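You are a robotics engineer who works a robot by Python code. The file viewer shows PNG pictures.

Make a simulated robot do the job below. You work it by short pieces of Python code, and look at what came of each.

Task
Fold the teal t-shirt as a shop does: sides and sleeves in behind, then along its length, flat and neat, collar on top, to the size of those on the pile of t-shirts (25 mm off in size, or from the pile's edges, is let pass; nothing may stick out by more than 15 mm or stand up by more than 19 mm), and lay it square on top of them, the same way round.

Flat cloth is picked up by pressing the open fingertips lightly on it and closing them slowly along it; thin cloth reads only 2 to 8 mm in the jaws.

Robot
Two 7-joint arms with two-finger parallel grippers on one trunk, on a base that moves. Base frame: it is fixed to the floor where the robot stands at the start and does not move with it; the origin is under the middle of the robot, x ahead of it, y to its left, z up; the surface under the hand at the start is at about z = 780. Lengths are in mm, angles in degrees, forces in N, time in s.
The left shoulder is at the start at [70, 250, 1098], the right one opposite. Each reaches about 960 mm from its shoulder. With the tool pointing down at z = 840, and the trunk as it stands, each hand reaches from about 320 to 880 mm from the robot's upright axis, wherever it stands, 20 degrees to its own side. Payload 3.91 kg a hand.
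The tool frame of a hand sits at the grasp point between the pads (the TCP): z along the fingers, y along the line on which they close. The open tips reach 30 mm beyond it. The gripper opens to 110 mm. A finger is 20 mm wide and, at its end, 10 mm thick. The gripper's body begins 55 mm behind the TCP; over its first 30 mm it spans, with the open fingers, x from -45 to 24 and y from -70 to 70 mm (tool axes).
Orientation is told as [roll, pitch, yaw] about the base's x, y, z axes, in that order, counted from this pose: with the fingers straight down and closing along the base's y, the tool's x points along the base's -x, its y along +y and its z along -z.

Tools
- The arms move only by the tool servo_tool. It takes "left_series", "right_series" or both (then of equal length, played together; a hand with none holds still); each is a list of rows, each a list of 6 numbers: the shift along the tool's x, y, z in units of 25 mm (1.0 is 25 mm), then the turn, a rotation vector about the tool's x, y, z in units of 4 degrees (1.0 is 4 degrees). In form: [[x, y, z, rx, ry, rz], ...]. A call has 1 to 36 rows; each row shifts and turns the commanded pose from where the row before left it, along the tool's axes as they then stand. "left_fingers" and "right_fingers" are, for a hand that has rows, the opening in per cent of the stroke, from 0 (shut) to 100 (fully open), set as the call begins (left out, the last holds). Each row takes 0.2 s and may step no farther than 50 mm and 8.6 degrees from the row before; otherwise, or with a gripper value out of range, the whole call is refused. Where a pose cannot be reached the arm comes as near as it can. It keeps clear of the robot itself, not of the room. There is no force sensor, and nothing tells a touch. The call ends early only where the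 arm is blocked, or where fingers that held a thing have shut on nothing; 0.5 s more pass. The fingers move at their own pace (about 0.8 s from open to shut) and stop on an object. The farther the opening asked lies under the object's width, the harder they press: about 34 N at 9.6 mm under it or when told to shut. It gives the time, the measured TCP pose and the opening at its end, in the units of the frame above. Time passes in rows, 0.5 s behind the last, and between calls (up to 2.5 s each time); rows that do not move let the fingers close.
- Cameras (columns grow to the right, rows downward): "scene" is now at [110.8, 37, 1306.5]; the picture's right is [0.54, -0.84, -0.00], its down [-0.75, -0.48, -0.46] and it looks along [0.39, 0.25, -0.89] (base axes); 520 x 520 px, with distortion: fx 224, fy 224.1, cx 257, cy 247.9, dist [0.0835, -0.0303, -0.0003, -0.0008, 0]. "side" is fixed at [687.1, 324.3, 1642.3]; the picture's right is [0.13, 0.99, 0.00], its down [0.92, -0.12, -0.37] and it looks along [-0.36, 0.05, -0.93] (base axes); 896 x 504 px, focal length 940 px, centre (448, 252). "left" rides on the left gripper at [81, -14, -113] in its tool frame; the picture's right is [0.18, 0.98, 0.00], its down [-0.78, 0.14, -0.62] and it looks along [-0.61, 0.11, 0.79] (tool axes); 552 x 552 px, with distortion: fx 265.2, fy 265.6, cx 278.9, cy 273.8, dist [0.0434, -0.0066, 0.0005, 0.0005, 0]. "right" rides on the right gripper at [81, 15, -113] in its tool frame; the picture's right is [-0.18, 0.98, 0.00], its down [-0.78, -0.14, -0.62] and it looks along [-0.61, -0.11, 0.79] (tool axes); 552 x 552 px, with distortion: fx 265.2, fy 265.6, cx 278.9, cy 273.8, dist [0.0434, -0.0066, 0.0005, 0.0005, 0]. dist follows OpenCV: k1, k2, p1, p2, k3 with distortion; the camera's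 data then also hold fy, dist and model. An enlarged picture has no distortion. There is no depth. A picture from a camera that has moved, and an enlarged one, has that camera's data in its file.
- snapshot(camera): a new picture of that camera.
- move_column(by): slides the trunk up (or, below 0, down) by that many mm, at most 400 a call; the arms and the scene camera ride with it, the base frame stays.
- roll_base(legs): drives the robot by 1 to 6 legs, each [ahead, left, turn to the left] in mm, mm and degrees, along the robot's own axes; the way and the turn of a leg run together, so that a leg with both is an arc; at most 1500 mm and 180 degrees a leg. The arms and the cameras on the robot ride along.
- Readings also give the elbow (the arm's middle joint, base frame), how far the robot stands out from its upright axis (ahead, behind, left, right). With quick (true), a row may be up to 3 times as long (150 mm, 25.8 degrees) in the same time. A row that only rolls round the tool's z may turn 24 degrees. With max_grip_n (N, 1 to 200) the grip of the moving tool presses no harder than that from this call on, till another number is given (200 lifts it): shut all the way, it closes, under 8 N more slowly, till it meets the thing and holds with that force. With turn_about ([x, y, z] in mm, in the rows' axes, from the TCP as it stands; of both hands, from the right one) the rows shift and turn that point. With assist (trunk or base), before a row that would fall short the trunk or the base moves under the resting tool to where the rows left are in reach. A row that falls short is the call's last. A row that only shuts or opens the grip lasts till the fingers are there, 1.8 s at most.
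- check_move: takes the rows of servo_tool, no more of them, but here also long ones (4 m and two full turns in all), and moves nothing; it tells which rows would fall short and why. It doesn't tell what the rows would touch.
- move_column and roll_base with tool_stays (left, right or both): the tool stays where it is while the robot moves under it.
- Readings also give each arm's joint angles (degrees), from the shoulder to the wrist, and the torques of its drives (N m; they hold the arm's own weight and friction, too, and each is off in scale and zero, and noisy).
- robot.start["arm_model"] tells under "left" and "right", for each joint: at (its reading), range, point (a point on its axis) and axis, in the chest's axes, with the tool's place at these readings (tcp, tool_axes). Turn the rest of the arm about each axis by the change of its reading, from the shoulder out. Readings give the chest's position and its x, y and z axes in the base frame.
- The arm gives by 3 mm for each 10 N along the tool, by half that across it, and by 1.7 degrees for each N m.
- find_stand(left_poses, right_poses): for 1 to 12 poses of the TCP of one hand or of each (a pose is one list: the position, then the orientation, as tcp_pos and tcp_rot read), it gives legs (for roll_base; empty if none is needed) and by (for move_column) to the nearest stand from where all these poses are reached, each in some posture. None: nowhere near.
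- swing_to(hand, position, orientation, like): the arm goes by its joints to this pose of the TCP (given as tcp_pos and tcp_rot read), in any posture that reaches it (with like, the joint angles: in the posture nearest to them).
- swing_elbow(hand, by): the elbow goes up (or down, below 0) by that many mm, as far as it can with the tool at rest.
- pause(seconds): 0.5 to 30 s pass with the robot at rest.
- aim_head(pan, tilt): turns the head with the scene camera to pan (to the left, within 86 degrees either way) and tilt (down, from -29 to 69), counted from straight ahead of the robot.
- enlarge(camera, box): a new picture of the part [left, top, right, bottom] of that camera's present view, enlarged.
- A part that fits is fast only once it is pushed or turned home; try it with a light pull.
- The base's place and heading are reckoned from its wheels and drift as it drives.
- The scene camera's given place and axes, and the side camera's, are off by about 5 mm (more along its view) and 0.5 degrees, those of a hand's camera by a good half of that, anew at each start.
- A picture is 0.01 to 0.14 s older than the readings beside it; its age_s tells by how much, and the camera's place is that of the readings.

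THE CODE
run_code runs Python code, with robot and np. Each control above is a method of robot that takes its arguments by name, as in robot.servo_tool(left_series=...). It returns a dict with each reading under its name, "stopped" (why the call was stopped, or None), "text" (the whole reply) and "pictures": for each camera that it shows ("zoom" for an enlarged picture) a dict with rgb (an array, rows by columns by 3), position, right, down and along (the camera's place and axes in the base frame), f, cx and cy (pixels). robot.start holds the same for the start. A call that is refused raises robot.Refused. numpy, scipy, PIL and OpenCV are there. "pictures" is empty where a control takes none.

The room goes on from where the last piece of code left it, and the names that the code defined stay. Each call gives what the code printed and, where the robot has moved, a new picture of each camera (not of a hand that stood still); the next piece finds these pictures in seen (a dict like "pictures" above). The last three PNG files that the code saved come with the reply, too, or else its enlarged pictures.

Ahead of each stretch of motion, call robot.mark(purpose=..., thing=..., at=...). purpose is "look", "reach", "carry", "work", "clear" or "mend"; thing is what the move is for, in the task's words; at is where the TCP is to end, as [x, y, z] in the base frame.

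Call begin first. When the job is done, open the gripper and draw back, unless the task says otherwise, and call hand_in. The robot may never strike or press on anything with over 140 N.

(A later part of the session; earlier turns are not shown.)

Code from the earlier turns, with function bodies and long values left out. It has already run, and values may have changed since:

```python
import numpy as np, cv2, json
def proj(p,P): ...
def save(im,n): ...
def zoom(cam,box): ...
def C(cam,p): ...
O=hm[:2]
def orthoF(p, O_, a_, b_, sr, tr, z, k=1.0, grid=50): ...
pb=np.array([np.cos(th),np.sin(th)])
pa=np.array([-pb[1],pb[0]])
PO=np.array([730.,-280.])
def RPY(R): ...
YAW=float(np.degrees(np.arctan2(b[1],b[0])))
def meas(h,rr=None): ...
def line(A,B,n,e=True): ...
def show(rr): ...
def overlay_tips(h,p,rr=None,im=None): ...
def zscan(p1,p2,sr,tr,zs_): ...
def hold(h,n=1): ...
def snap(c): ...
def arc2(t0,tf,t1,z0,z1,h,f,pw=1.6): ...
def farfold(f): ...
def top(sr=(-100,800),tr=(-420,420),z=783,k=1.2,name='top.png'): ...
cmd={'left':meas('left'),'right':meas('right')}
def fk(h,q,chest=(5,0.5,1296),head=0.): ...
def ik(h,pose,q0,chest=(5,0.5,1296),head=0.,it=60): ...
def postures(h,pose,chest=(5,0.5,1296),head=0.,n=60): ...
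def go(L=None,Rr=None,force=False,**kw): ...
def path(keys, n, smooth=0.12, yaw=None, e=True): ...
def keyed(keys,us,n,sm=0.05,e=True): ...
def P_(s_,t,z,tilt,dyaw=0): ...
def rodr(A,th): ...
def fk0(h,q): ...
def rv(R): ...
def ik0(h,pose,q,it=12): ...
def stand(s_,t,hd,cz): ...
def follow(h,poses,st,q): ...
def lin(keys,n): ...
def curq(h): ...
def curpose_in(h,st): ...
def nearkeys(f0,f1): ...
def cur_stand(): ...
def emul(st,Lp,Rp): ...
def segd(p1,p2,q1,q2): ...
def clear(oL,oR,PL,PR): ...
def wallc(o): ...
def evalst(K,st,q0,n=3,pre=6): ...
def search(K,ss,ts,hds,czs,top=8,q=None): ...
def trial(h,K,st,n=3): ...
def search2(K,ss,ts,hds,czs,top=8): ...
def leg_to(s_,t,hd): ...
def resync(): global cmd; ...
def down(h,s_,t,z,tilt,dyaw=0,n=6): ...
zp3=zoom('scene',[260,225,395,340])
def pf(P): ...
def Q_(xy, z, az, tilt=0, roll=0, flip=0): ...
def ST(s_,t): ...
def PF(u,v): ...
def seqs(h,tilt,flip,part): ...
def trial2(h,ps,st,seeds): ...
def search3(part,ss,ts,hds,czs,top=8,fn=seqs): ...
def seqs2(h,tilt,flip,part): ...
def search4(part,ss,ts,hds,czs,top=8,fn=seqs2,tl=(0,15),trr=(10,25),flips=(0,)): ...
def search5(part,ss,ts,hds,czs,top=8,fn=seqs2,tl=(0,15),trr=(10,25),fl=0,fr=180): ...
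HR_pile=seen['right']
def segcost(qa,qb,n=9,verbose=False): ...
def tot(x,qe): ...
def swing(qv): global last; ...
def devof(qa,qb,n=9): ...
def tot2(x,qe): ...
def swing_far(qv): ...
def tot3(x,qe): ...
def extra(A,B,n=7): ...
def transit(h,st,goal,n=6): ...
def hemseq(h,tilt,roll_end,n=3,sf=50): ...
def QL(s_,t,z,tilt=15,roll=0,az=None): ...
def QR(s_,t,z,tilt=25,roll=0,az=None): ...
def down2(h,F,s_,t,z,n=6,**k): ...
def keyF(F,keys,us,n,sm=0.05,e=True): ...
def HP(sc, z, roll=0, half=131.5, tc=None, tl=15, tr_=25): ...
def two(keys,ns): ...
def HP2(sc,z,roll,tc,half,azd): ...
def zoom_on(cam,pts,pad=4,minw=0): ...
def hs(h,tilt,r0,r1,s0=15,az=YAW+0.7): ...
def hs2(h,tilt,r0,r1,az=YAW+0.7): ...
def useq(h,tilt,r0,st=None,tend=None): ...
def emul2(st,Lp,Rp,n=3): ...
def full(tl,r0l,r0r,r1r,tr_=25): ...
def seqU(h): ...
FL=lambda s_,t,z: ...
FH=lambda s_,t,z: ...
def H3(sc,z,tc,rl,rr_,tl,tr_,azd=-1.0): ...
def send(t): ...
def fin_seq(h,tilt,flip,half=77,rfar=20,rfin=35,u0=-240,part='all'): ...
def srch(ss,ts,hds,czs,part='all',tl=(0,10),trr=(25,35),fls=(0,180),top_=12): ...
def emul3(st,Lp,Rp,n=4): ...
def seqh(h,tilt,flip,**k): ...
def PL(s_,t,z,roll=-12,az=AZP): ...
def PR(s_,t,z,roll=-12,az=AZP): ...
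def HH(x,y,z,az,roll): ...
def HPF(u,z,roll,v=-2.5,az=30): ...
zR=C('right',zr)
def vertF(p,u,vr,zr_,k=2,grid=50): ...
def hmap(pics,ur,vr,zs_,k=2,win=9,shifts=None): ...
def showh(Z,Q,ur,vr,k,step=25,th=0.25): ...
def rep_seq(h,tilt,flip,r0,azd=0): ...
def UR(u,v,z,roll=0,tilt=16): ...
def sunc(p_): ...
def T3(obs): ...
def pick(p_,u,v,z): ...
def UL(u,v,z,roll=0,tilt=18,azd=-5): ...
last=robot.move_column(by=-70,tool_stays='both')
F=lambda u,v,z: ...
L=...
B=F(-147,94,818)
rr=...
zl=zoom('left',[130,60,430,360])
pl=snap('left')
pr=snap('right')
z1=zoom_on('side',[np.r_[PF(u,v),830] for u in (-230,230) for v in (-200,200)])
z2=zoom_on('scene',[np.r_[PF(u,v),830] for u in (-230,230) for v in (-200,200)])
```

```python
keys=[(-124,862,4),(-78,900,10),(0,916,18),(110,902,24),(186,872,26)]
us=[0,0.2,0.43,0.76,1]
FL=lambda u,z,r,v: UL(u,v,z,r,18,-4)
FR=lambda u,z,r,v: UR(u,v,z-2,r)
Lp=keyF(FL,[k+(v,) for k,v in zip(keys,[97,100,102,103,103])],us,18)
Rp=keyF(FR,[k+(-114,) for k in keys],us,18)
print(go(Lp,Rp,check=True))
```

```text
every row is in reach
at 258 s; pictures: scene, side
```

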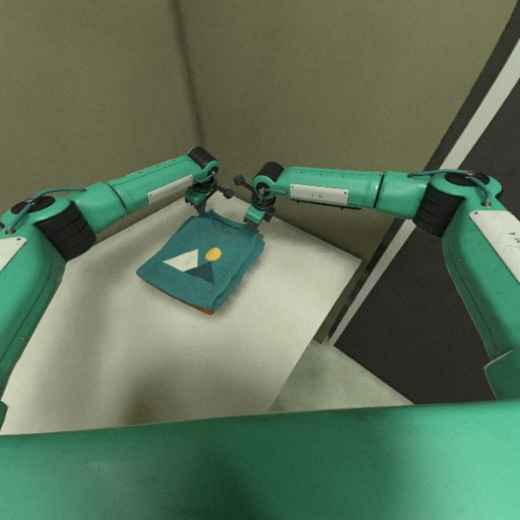

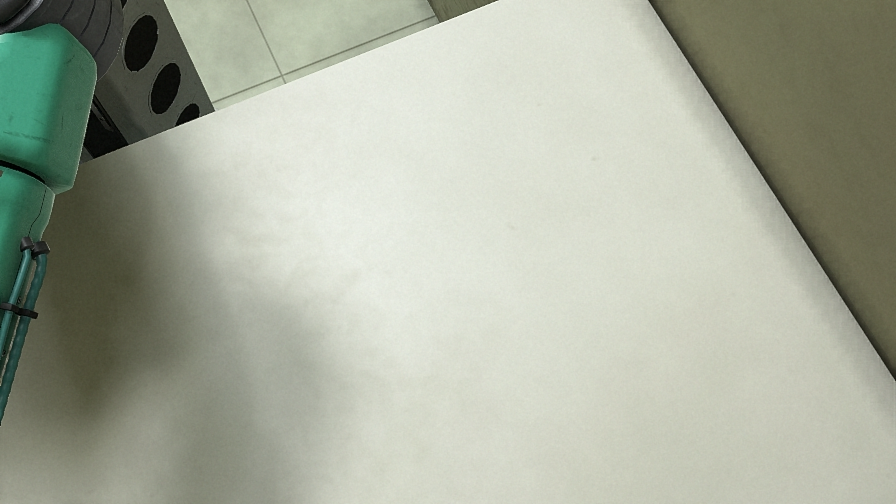

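```python
st=cur_stand()
o=follow('right',Rp,st,curq('right'))
for i in (0,4,8,12,17): print(i,np.round(o[i][0]),np.round(o[i][1],1),round(wallc([o[i]])),np.round(o[i][2][3]))
o=follow('left',Lp,st,curq('left'))
for i in (0,4,8,12,17): print(i,np.round(o[i][0]),np.round(o[i][1],1),round(wallc([o[i]])),np.round(o[i][2][3]))
```

```text
0 [ 86.  21. -97.  82. -98.  66.   2.] 0.1 58 [ 312. -619. 1134.]
4 [  91.   20.  -99.   93. -105.   69.   15.] 0.0 59 [ 316. -617. 1163.]
8 [  94.   15. -101.  106. -114.   76.   33.] 0.0 79 [ 344. -588. 1183.]
12 [  93.    5. -103.  112. -120.   84.   48.] 0.0 117 [ 384. -535. 1180.]
17 [  90.   -4. -106.  113. -123.   89.   58.] 0.1 164 [ 415. -477. 1158.]
0 [  81.   17.  -87.   59. -116.   85.  -80.] 0.2 196 [ 680.    4. 1105.]
4 [  82.   29.  -85.   79. -117.   85.  -71.] 0.0 205 [ 695.   85. 1114.]
8 [  79.   45.  -83.  103. -122.   81.  -62.] 0.0 180 [ 686.  197. 1111.]
12 [  75.   59.  -83.  119. -127.   76.  -56.] 0.0 185 [ 653.  290. 1108.]
17 [  70.   70.  -85.  129. -133.   70.  -53.] 0.3 205 [ 611.  357. 1111.]
at 258 s; pictures: none, as the robot has not moved
```

```python
robot.mark(purpose='mend',thing='teal t-shirt (collar end turned back to reach the hem)',at=[float(x) for x in Rp[-1][0]])
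rr=go(Lp,Rp)
z2=zoom_on('scene',[np.r_[PF(u,v),830] for u in (-230,260) for v in (-200,200)])
save(orthoF(z2,PO,pa,pb,(-230,260),(-200,200),830,2,50),'a.png')
```

```text
t 262.3 stopped None chest [115.7, -67.2, 1160.3] base [112.5, -67.3, -30.4]
left tcp [721.2 -55.  900.1] [-27.0, -15.9, 33.9] w 1.7 edge s,t,z [-22.3  85.3] 871.7 err [ 0.9 -0.1 -0.3]
    q [67.7, 69.9, -82.1, 129.2, -133.1, 71.3, -54.1] tq [12.67, 9.01, 7.6, 0.17, -0.53, -0.35, -0.02] elb [609.2, 359.1, 1104.0]
right tcp [ 533.3 -162.2  898.2] [26.8, 14.5, -143.0] w 2.7 edge s,t,z [ -69.3 -125.8] 869.8 err [ 0.8  1.1 -0.2]
    q [90.0, -4.1, -105.3, 113.7, -123.6, 89.9, 58.3] tq [23.51, 0.95, 4.47, -0.28, -0.34, 0.65, -0.12] elb [412.8, -477.1, 1155.1]
at 262 s; pictures: scene, right, left, side, a.png
```

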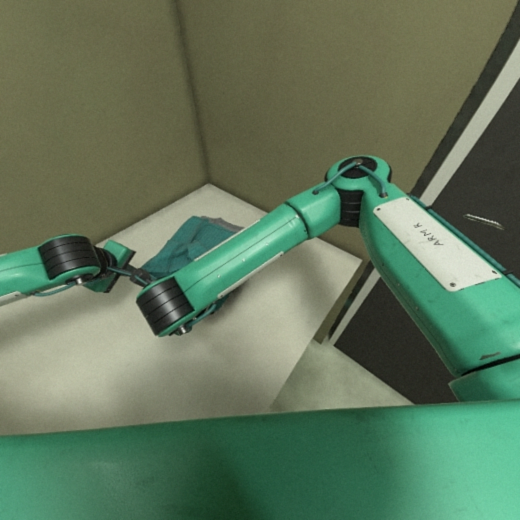

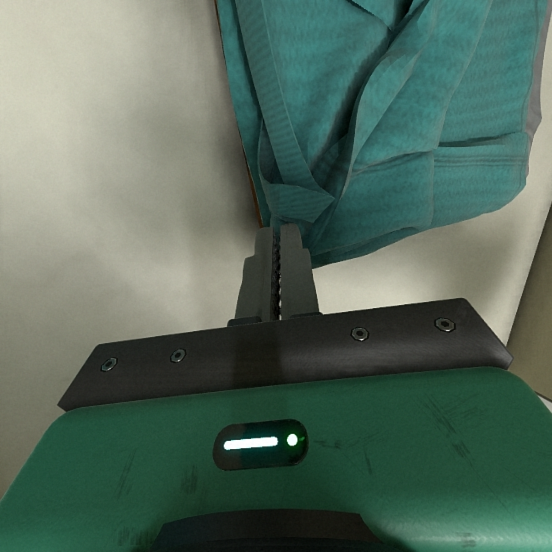

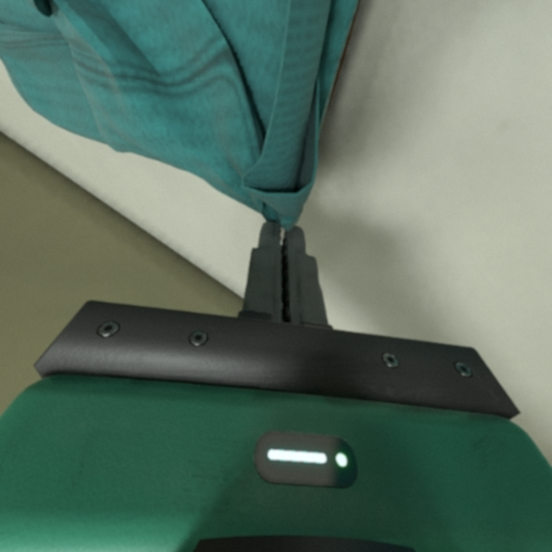

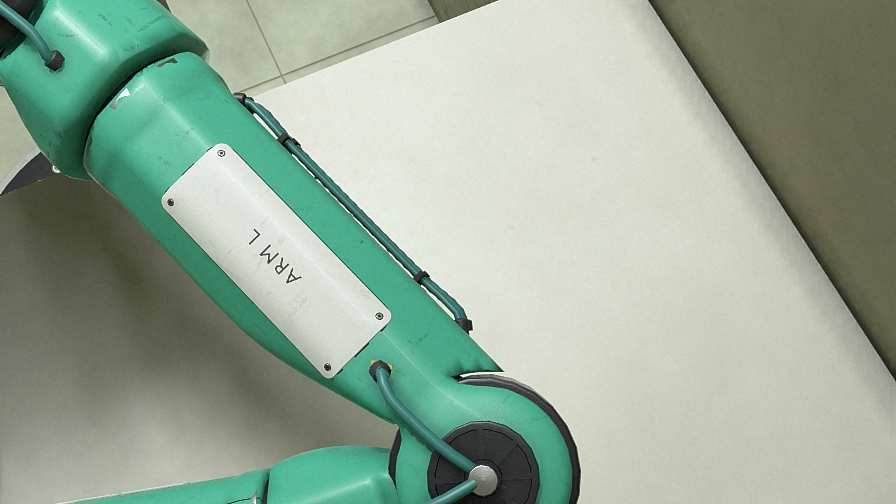

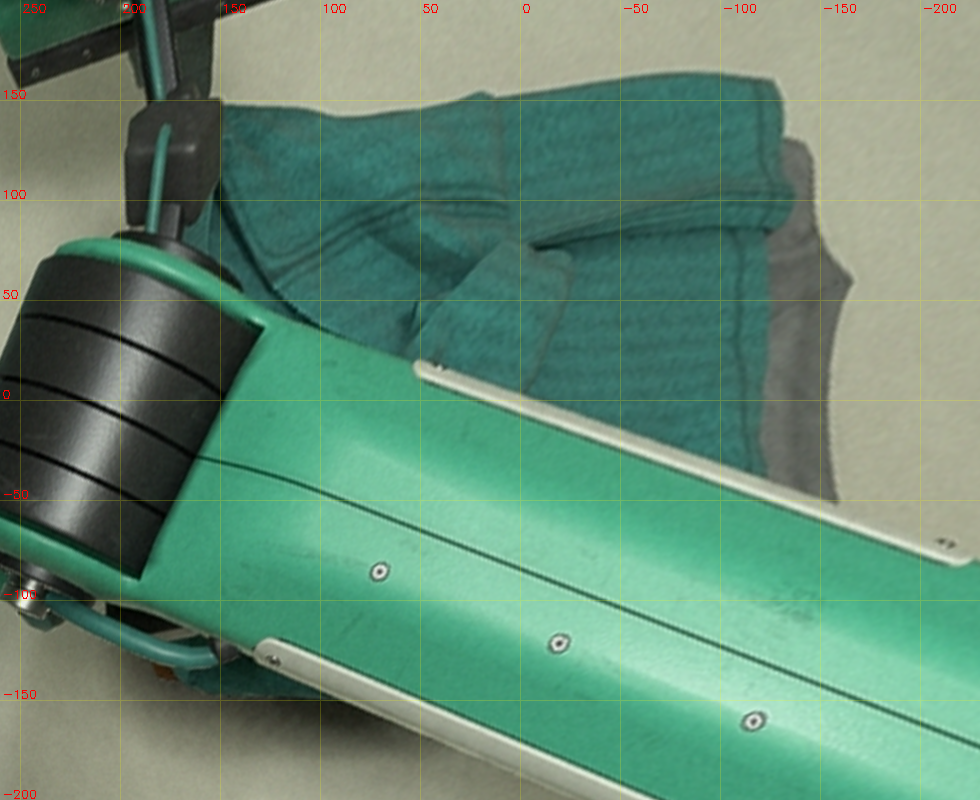

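```python
zr=C('right',zoom('right',[190,0,552,362])); zl=C('left',zoom('left',[0,0,362,362]))
zr2=C('right',zoom('right',[210,130,380,300])); zl2=C('left',zoom('left',[200,130,370,300]))
save(np.hstack([zl['rgb'],zr['rgb']]),'a.png'); save(np.hstack([zl2['rgb'],zr2['rgb']]),'b.png')
z3=zoom_on('scene',[np.r_[PF(u,v),830] for u in (-170,120) for v in (-40,170)])
save(z3['rgb'],'c.png'); print(zl['rgb'].shape)
```

```text
(552, 552, 3)
at 262 s; pictures: a.png, b.png, c.png
```

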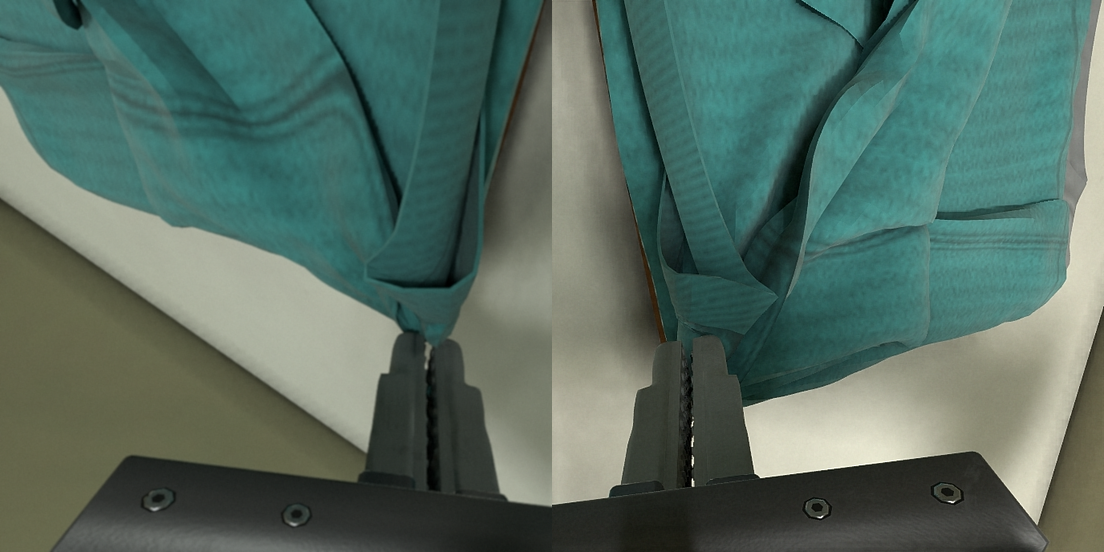

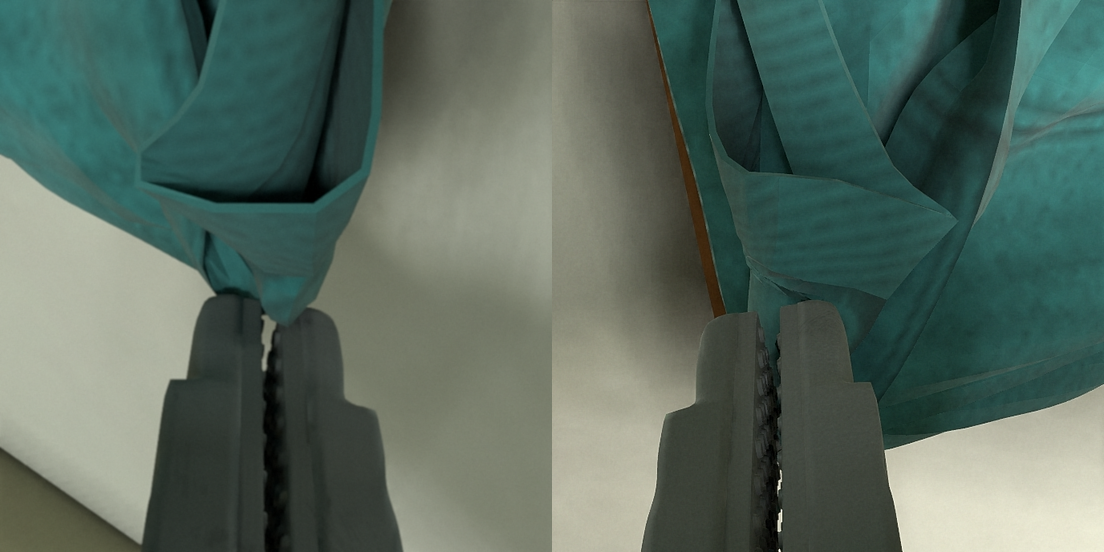

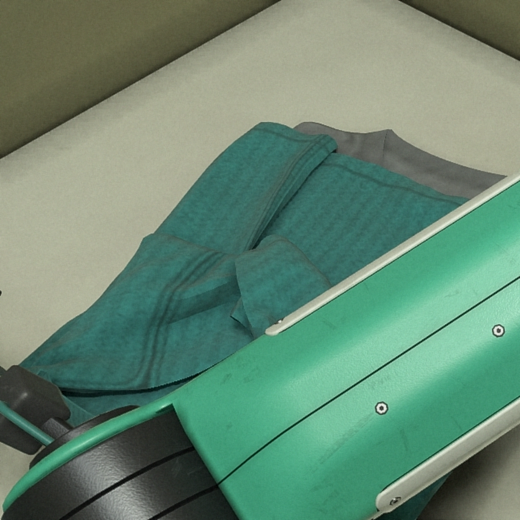

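```python
A=UR(210,-114,850,36)
P1=line(cmd['right'],A,4)
robot.mark(purpose='mend',thing='teal t-shirt (near shoulder set down)',at=[float(x) for x in A[0]])
go(None,P1,quiet=True)
FRv=lambda u,v,z,r: UR(u,v,z,r)
P2=hold('right',2)+keyF(FRv,[(210,-114,850,36),(226,-114,880,34),(190,-112,925,26),(0,-105,935,8),(-70,-100,915,0)],[0,0.12,0.3,0.8,1],16)
print(round(wallc(follow('right',P2,cur_stand(),curq('right')))))
robot.mark(purpose='reach',thing='teal t-shirt (near hem flap)',at=[float(x) for x in P2[-1][0]])
rr=go(None,P2,rf=32)
z2=zoom_on('scene',[np.r_[PF(u,v),830] for u in (-230,260) for v in (-200,200)])
save(orthoF(z2,PO,pa,pb,(-230,260),(-200,200),830,2,50),'a.png'); save(z2['rgb'],'b.png')
```

```text
65
t 268.6 stopped None chest [115.9, -68.1, 1160.2] base [112.5, -67.3, -30.4]
left tcp [721.2 -54.9 899.9] [-27.0, -15.9, 33.9] w 1.7 edge s,t,z [-22.2  85.3] 871.5 err [ 0.9 -0.  -0.5]
    q [67.7, 70.1, -82.1, 129.3, -133.1, 71.2, -54.1] tq [11.99, 9.98, 7.59, 0.5, -0.57, -0.51, -0.03] elb [607.9, 359.9, 1104.1]
right tcp [ 680.2 -391.1  946.2] [0.0, 16.1, -150.2] w 35.7 edge s,t,z [-317.9  -56. ] 914.6 err [ 0.6 -1.1 -0.4]
    q [86.2, 20.0, -88.8, 85.5, -95.3, 73.4, 5.5] tq [31.43, 0.92, 5.16, -0.12, -0.15, -0.18, -0.05] elb [316.0, -612.9, 1134.8]
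at 269 s; pictures: scene, right, side, a.png, b.png
```

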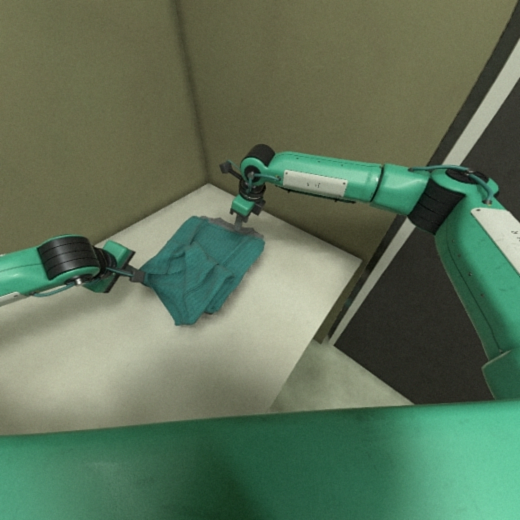

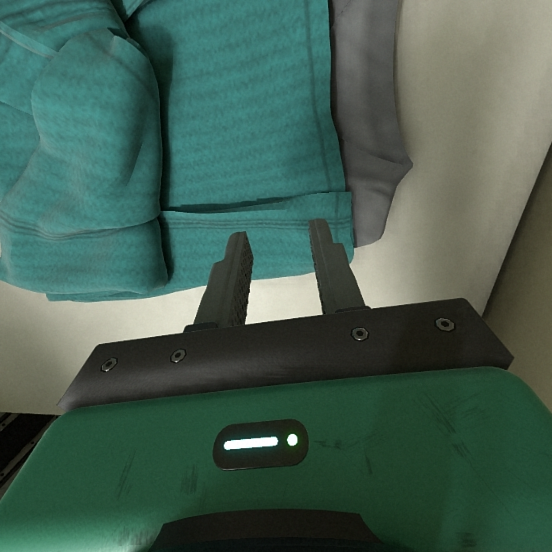

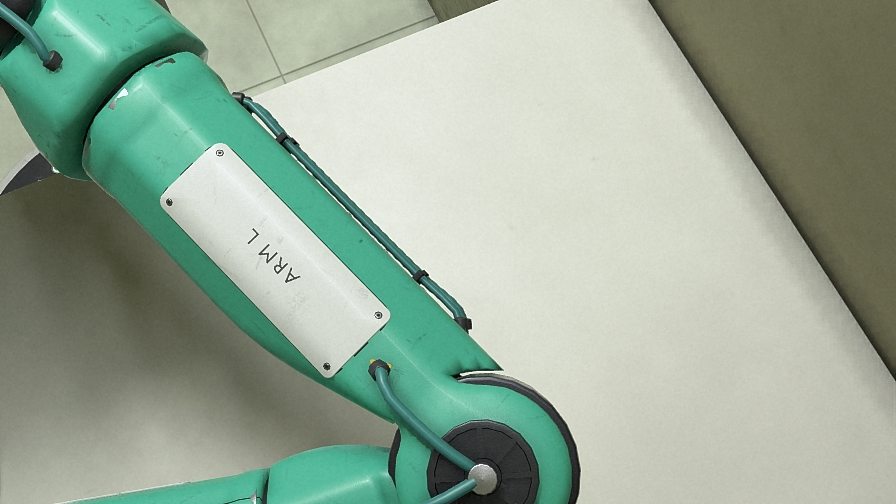

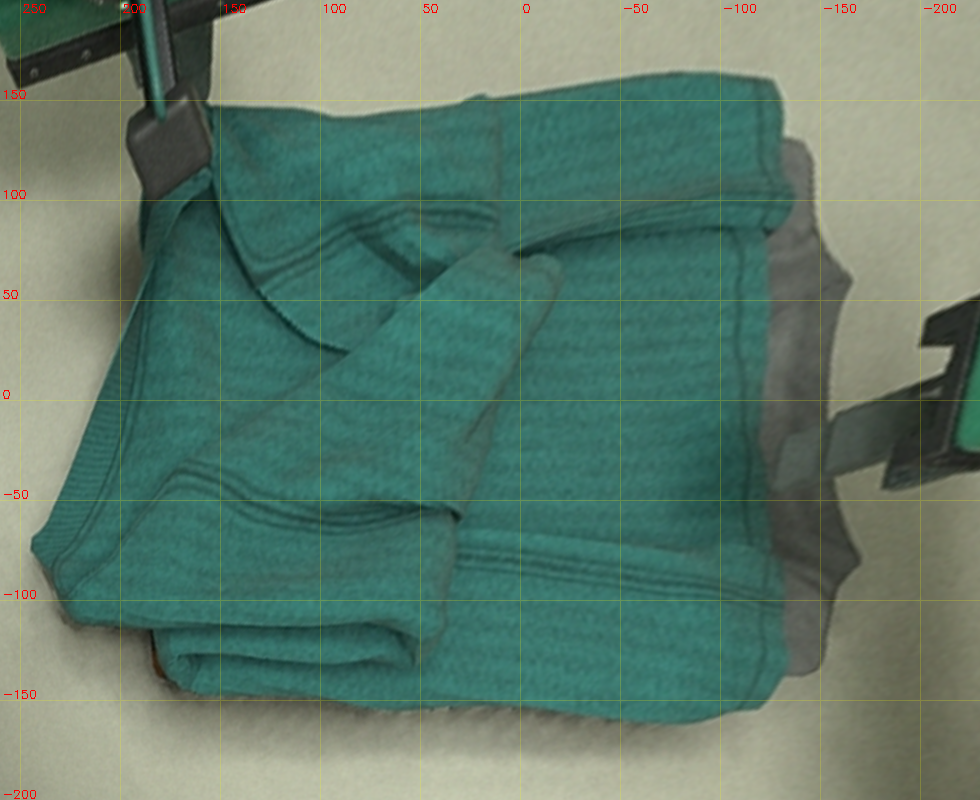

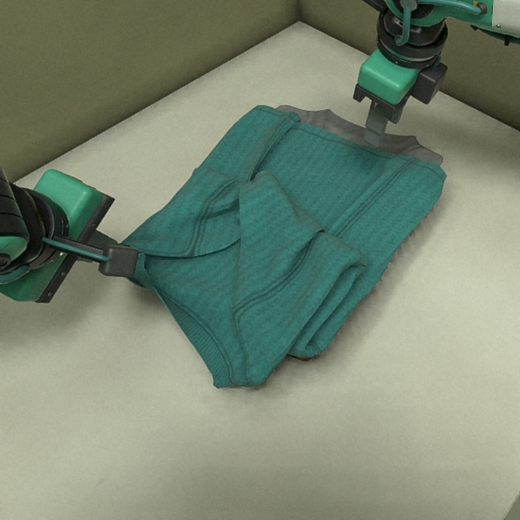

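```python
pr1=C('right',zoom('right',[30,0,420,390])); 
zs1=zoom_on('scene',[np.r_[PF(u,v),830] for u in (-170,60) for v in (-170,170)])
a=orthoF(pr1,PO,pa,pb,(-190,70),(-190,190),826,2.2,20); b=orthoF(zs1,PO,pa,pb,(-190,70),(-190,190),826,2.2,20)
save(np.hstack([a,b]),'a.png'); save(np.hstack([pr1['rgb'],cv2.resize(zs1['rgb'],(552,552))]),'b.png')
print(pf(pr1['position']),pr1['position'][2],pf(zs1['position']),zs1['position'][2])
```

```text
[-85.2 -51.3] 1076.09908 [ 373.7 -366.7] 1389.7042013351663
at 269 s; pictures: a.png, b.png
```

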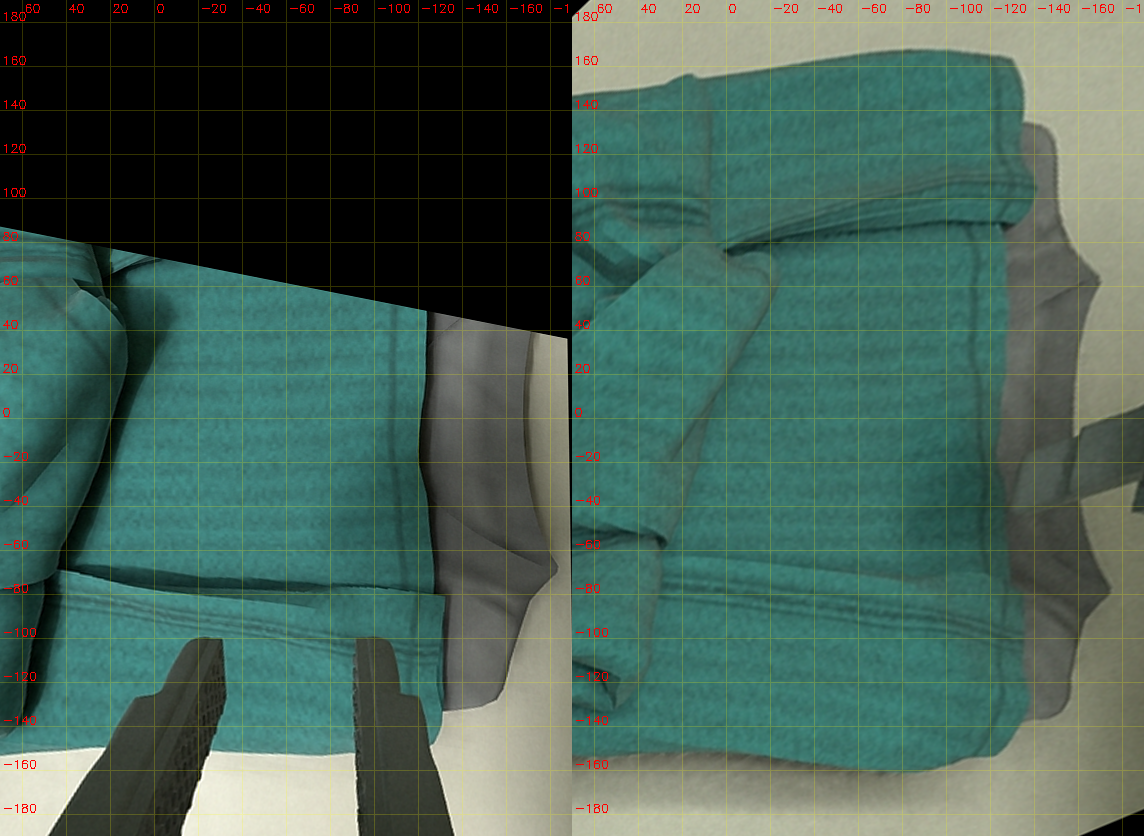

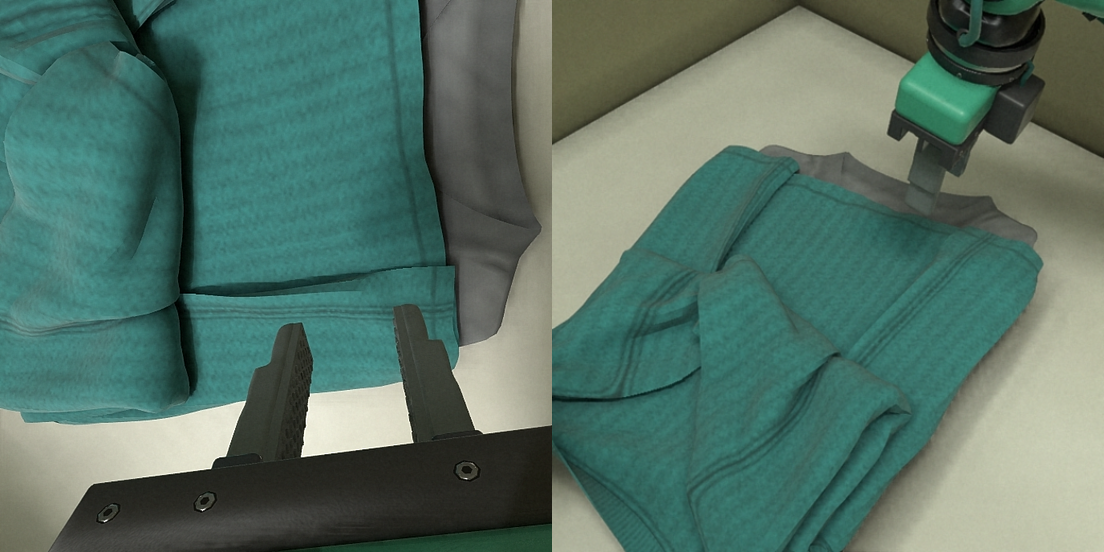

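```python
import os
names=[k for k,v in globals().items() if isinstance(v,dict) and 'rgb' in v]
out=[]
for k in names:
    p=globals()[k]
    try:
        uv=proj(p,np.array([np.r_[PF(u,v),818] for u,v in ((0,0),(0,120),(0,-120),(-150,0),(150,0))]))
        n=p['rgb'].shape
        ins=[(0<=x<n[1] and 0<=y<n[0]) for x,y in uv]
        d=np.r_[PF(0,0),818]-p['position']
        if d@p['along']>0 and sum(ins)>=3:
            cols=[p['rgb'][int(y),int(x)].tolist() for (x,y),i in zip(uv,ins) if i]
            grey=sum(abs(c[0]-c[1])<25 for c in cols)
            out.append((k,sum(ins),grey,np.round(pf(p['position'])).tolist(),round(float(p['position'][2])),round(float(p['f']))))
    except Exception as e: pass
for o in out: print(o)
print(os.listdir('.'))
```

```text
('p', np.int64(4), 4, [584.0, -378.0], 1306, 858)
('S1', np.int64(5), 5, [536.0, -375.0], 1326, 224)
('zs', np.int64(5), 0, [371.0, -367.0], 1461, 781)
('zr', np.int64(4), 1, [245.0, -64.0], 1021, 417)
('z5', np.int64(5), 4, [534.0, -374.0], 1521, 451)
('pr', np.int64(3), 1, [-127.0, -67.0], 1022, 265)
('zp2', np.int64(5), 5, [336.0, -375.0], 1521, 876)
('SB', np.int64(5), 5, [336.0, -375.0], 1521, 224)
('PS', np.int64(5), 5, [336.0, -311.0], 918, 504)
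('zp3', np.int64(5), 5, [335.0, -375.0], 1458, 885)
('zp4', np.int64(3), 2, [277.0, -25.0], 1006, 342)
('HR_pile', np.int64(5), 5, [210.0, -36.0], 1072, 265)
('SC3', np.int64(5), 5, [469.0, -351.0], 1459, 224)
('pc', np.int64(5), 0, [371.0, -364.0], 1388, 224)
('z10', np.int64(3), 0, [423.0, -309.0], 1460, 903)
('zS', np.int64(5), 1, [375.0, -367.0], 1461, 813)
('zR', np.int64(5), 4, [-23.0, -77.0], 1333, 619)
('ZR', np.int64(5), 0, [249.0, -80.0], 1097, 432)
('ZL', np.int64(3), 0, [238.0, -11.0], 1069, 420)
('ZS', np.int64(5), 1, [375.0, -367.0], 1461, 782)
('pr2', np.int64(3), 0, [-172.0, -70.0], 1053, 265)
('ZR2', np.int64(3), 0, [-172.0, -70.0], 1053, 458)
('ZS2', np.int64(5), 0, [371.0, -367.0], 1461, 781)
('z2', np.int64(5), 1, [374.0, -367.0], 1390, 585)
('z3', np.int64(5), 2, [375.0, -366.0], 1390, 1065)
('pr1', np.int64(3), 1, [-85.0, -51.0], 1076, 385)
('zs1', np.int64(5), 1, [374.0, -367.0], 1390, 917)
['now.json', '.link', 'r.png', 'o_scene.png', '.new', 'a.png', 'top.png', '.mark', 'c.png', 's.png', 'scene.png', 'p.png', 'pile_side.png', '.shown', 'z1.png', 'v.png', 'o1.png', 'l.png', 'tiles.png', 'printed.txt', 'zr.png', 'o2.png', 'pics', 'zs.png', 'o_side.png', 'o_right.png', 'side.png', 'b.png']
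at 269 s; pictures: none, as the robot has not moved
```

```python
a=orthoF(HR_pile,PO,pa,pb,(-220,210),(-180,180),812,1.8,20); b=orthoF(zp3,PO,pa,pb,(-220,210),(-180,180),812,1.8,20)
save(np.hstack([a,b]),'a.png'); save(orthoF(zR,PO,pa,pb,(-220,210),(-180,180),812,2.2,20),'b.png')
```

```text
at 269 s; pictures: a.png, b.png
```

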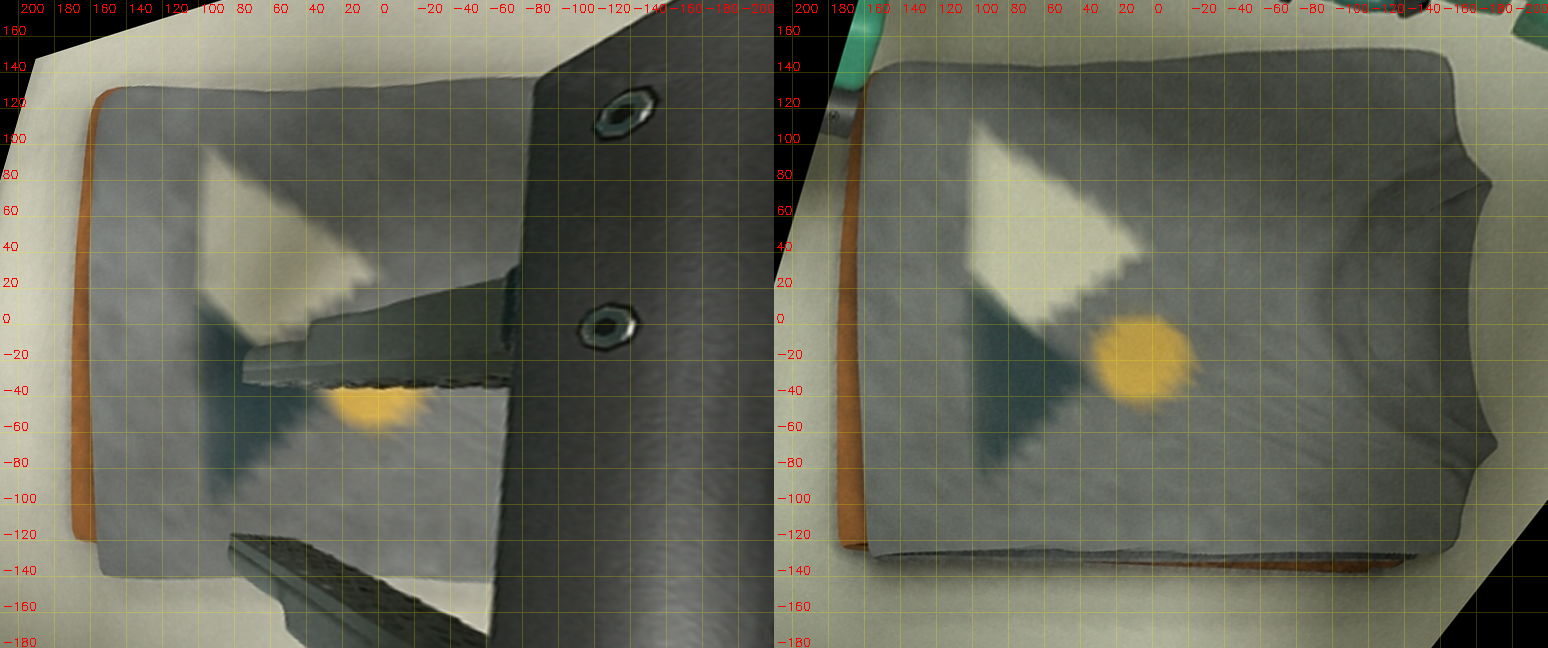

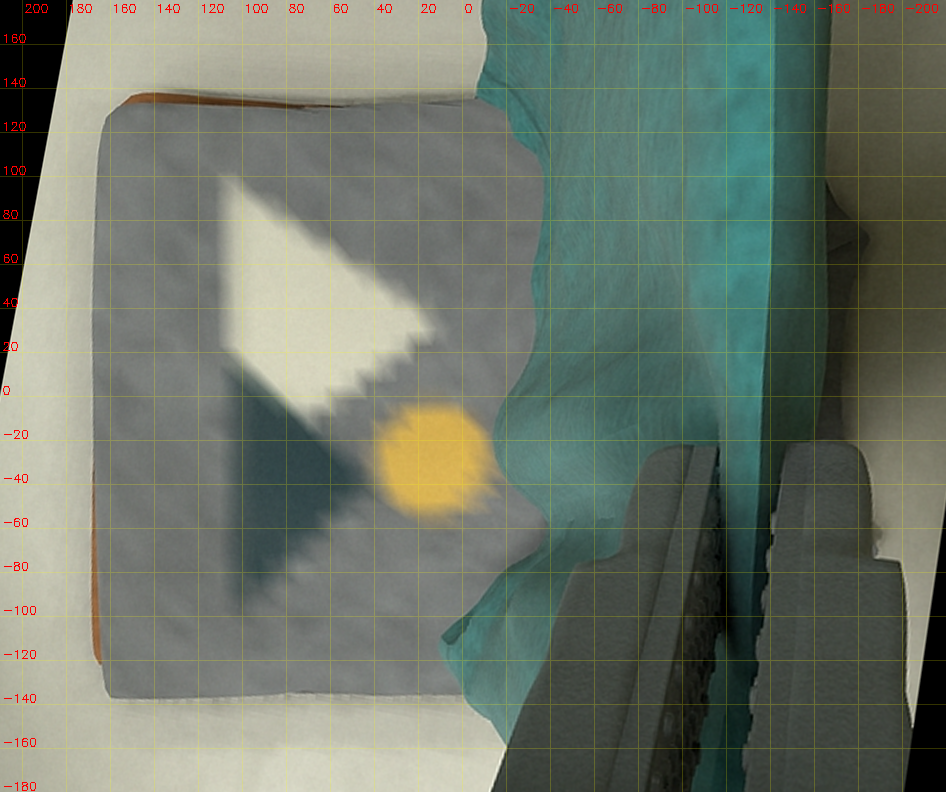

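```python
Pd=line(cmd['right'],UR(-48,-100,836),6)+line(UR(-48,-100,836),UR(-48,-100,821),3,False)
robot.mark(purpose='reach',thing='teal t-shirt (near hem flap)',at=[float(x) for x in Pd[-1][0]])
rr=go(None,Pd,rf=32)
```

```text
t 270.8 stopped None chest [115.4, -67.9, 1161.5] base [112.5, -67.3, -30.4]
Traceback (most recent call last):
  File "code23", line 8, in go
    return _go(L,Rr,**kw)
  File "code10", line 20, in go
    if not quiet: show(rr)
                  ~~~~^^^^
  File "code10", line 7, in show
    print(h,'tcp',m[0],rr[h+'_tcp_rot'],'w',rr[h+'_grip_width'],'edge s,t,z',sb(E),round(E[2],1),'err',m[0]-cmd[h][0])
                                                                             ~~^^^
  File "code8", line 6, in sb
    def sb(P): d=np.asarray(P)[...,:2]-O; return np.stack([d@a,d@b],-1)   # (s along shirt from hem, t across: + far)
                                                           ~^~
ValueError: matmul: Input operand 1 has a mismatch in its core dimension 0, with gufunc signature (n?,k),(k,m?)->(n?,m?) (size 774 is different from 2)
at 271 s; pictures: scene, right, side
```

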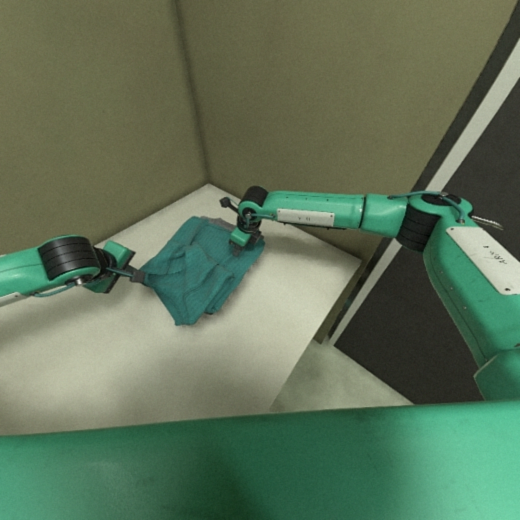

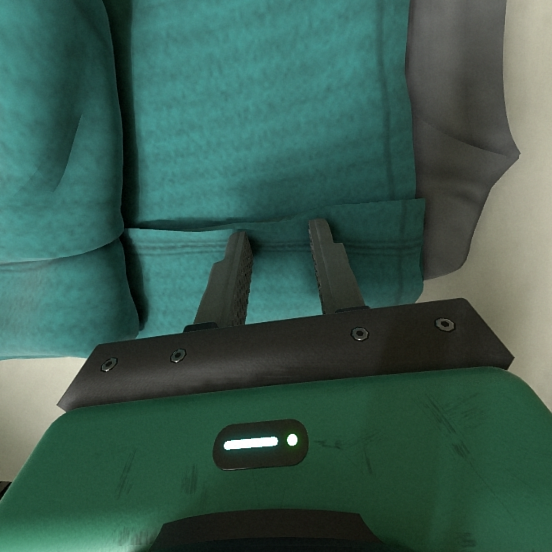

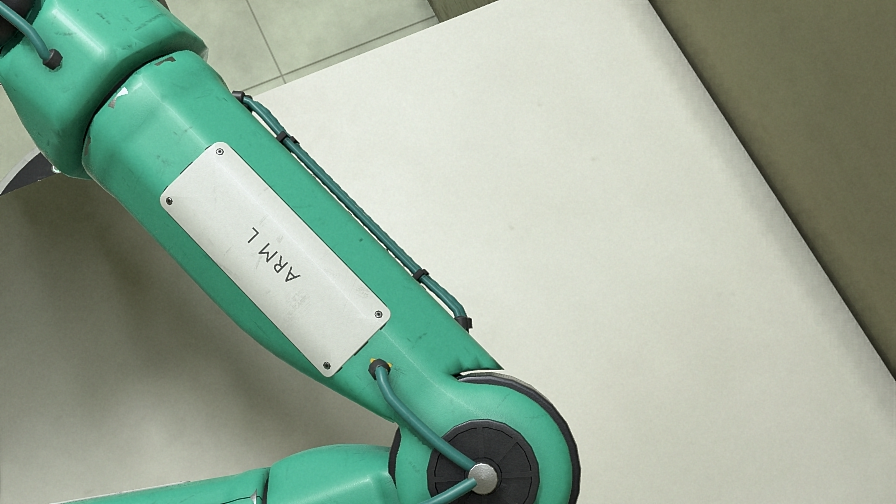

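```python
a=np.array([-np.sin(np.radians(YAW)),np.cos(np.radians(YAW))]); b=np.array([np.cos(np.radians(YAW)),np.sin(np.radians(YAW))])
print(pa,pb,O,ST if not callable(ST) else '')
show(last)
zr=C('right',zoom('right',[190,150,370,330])); save(zr['rgb'],'a.png')
```

```text
[-0.5  0.9] [0.9 0.5] [638.8 -71.5] 
t 270.8 stopped None chest [115.4, -67.9, 1161.5] base [112.5, -67.3, -30.4]
left tcp [721.  -54.8 900. ] [-27.0, -15.9, 33.9] w 1.7 edge s,t,z [-22.   85.2] 871.6 err [ 0.7  0.1 -0.4]
    q [67.6, 70.0, -82.2, 129.2, -133.2, 71.1, -54.0] tq [12.08, 9.37, 7.88, 0.16, -0.57, -0.54, -0.09] elb [609.1, 359.9, 1104.9]
right tcp [ 668.3 -370.8  853.3] [0.1, 16.2, -150.1] w 35.7 edge s,t,z [-295.1  -61.3] 821.7 err [-0.3  0.1  0.7]
    q [79.6, 18.9, -93.6, 85.9, -102.1, 66.2, 8.5] tq [29.05, 0.92, 4.37, 0.42, -0.14, -0.07, -0.08] elb [317.0, -605.1, 1091.0]
at 271 s; pictures: a.png
```

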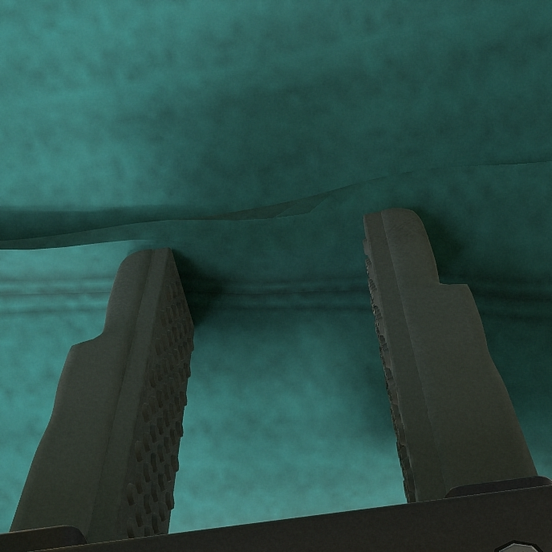

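```python
robot.mark(purpose='mend',thing='teal t-shirt (near hem flap drawn in)',at=[float(x) for x in UR(-48,-66,830)[0]])
Pc=[UR(-48,-100,820)]*8
rr=go(None,Pc,rf=0,max_grip_n=20,quiet=True); print(rr['right_grip_width'],meas('right',rr)[0]-cmd['right'][0])
rr=go(None,line(cmd['right'],UR(-48,-92,838),4),max_grip_n=200)
zr=C('right',zoom('right',[110,100,450,440])); zs1=zoom_on('scene',[np.r_[PF(u,v),830] for u in (-170,60) for v in (-170,60)])
save(np.hstack([zr['rgb'],cv2.resize(zs1['rgb'],(552,552))]),'a.png')
```

```text
2.7 [-0.3 -0.   1. ]
t 274.1 stopped None chest [115.7, -67.9, 1161.4] base [112.5, -67.3, -30.4]
left tcp [721.2 -54.8 900. ] [-27.0, -15.9, 33.9] w 1.7 edge s,t,z [-22.1  85.4] 871.6 err [ 0.9  0.1 -0.4]
    q [67.6, 70.0, -82.1, 129.2, -133.2, 71.1, -54.0] tq [12.32, 9.21, 7.63, 0.82, -0.58, -0.47, -0.05] elb [609.1, 360.0, 1105.0]
right tcp [ 675.7 -367.6  869.2] [-0.1, 16.0, -150.1] w 2.4 edge s,t,z [-294.1  -53.4] 837.6 err [ 0.2 -0.7 -0.4]
    q [80.7, 18.0, -92.7, 85.0, -100.7, 67.6, 8.0] tq [31.79, 0.54, 5.4, -0.35, -0.14, -0.06, -0.13] elb [322.8, -601.1, 1098.0]
at 274 s; pictures: scene, right, side, a.png
```

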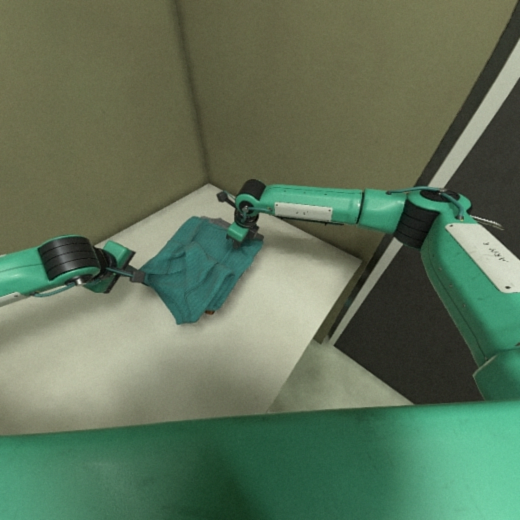

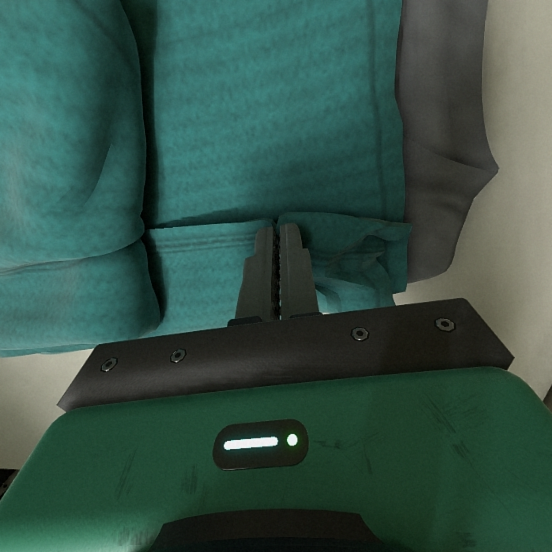

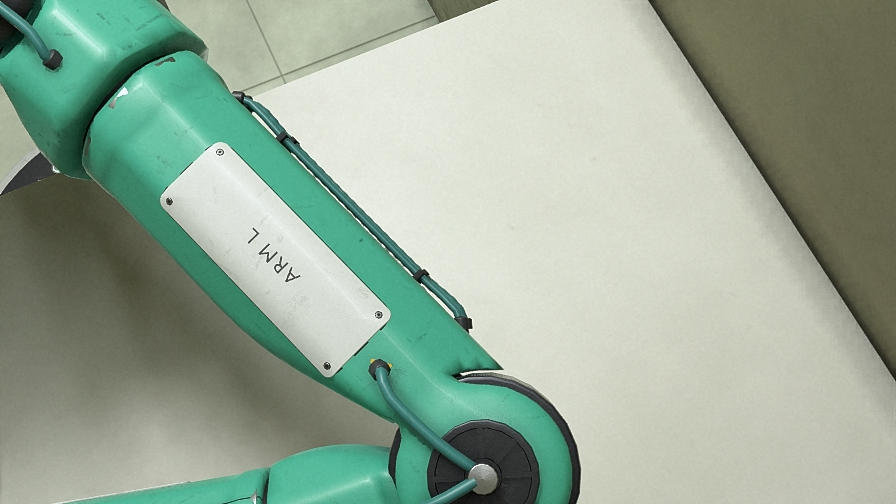

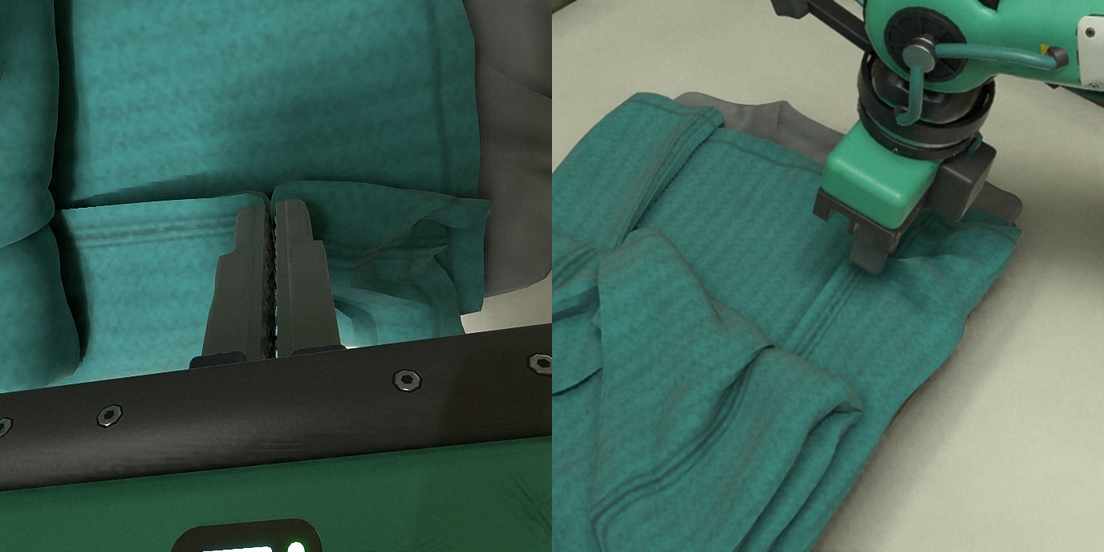

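```python
z2b=zoom_on('scene',[np.r_[PF(u,v),830] for u in (-230,260) for v in (-200,200)])
i1=orthoF(z2,PO,pa,pb,(-200,260),(-190,0),828,2.6,20); i2=orthoF(z2b,PO,pa,pb,(-200,260),(-190,0),828,2.6,20)
save(np.vstack([i1,i2]),'a.png')
zq=C('right',zoom('right',[280,180,440,340])); zs2=zoom_on('scene',[np.r_[PF(u,v),830] for u in (-150,20) for v in (-170,-60)])
save(np.hstack([zq['rgb'],cv2.resize(zs2['rgb'],(552,552))]),'b.png')
```

```text
at 274 s; pictures: a.png, b.png
```

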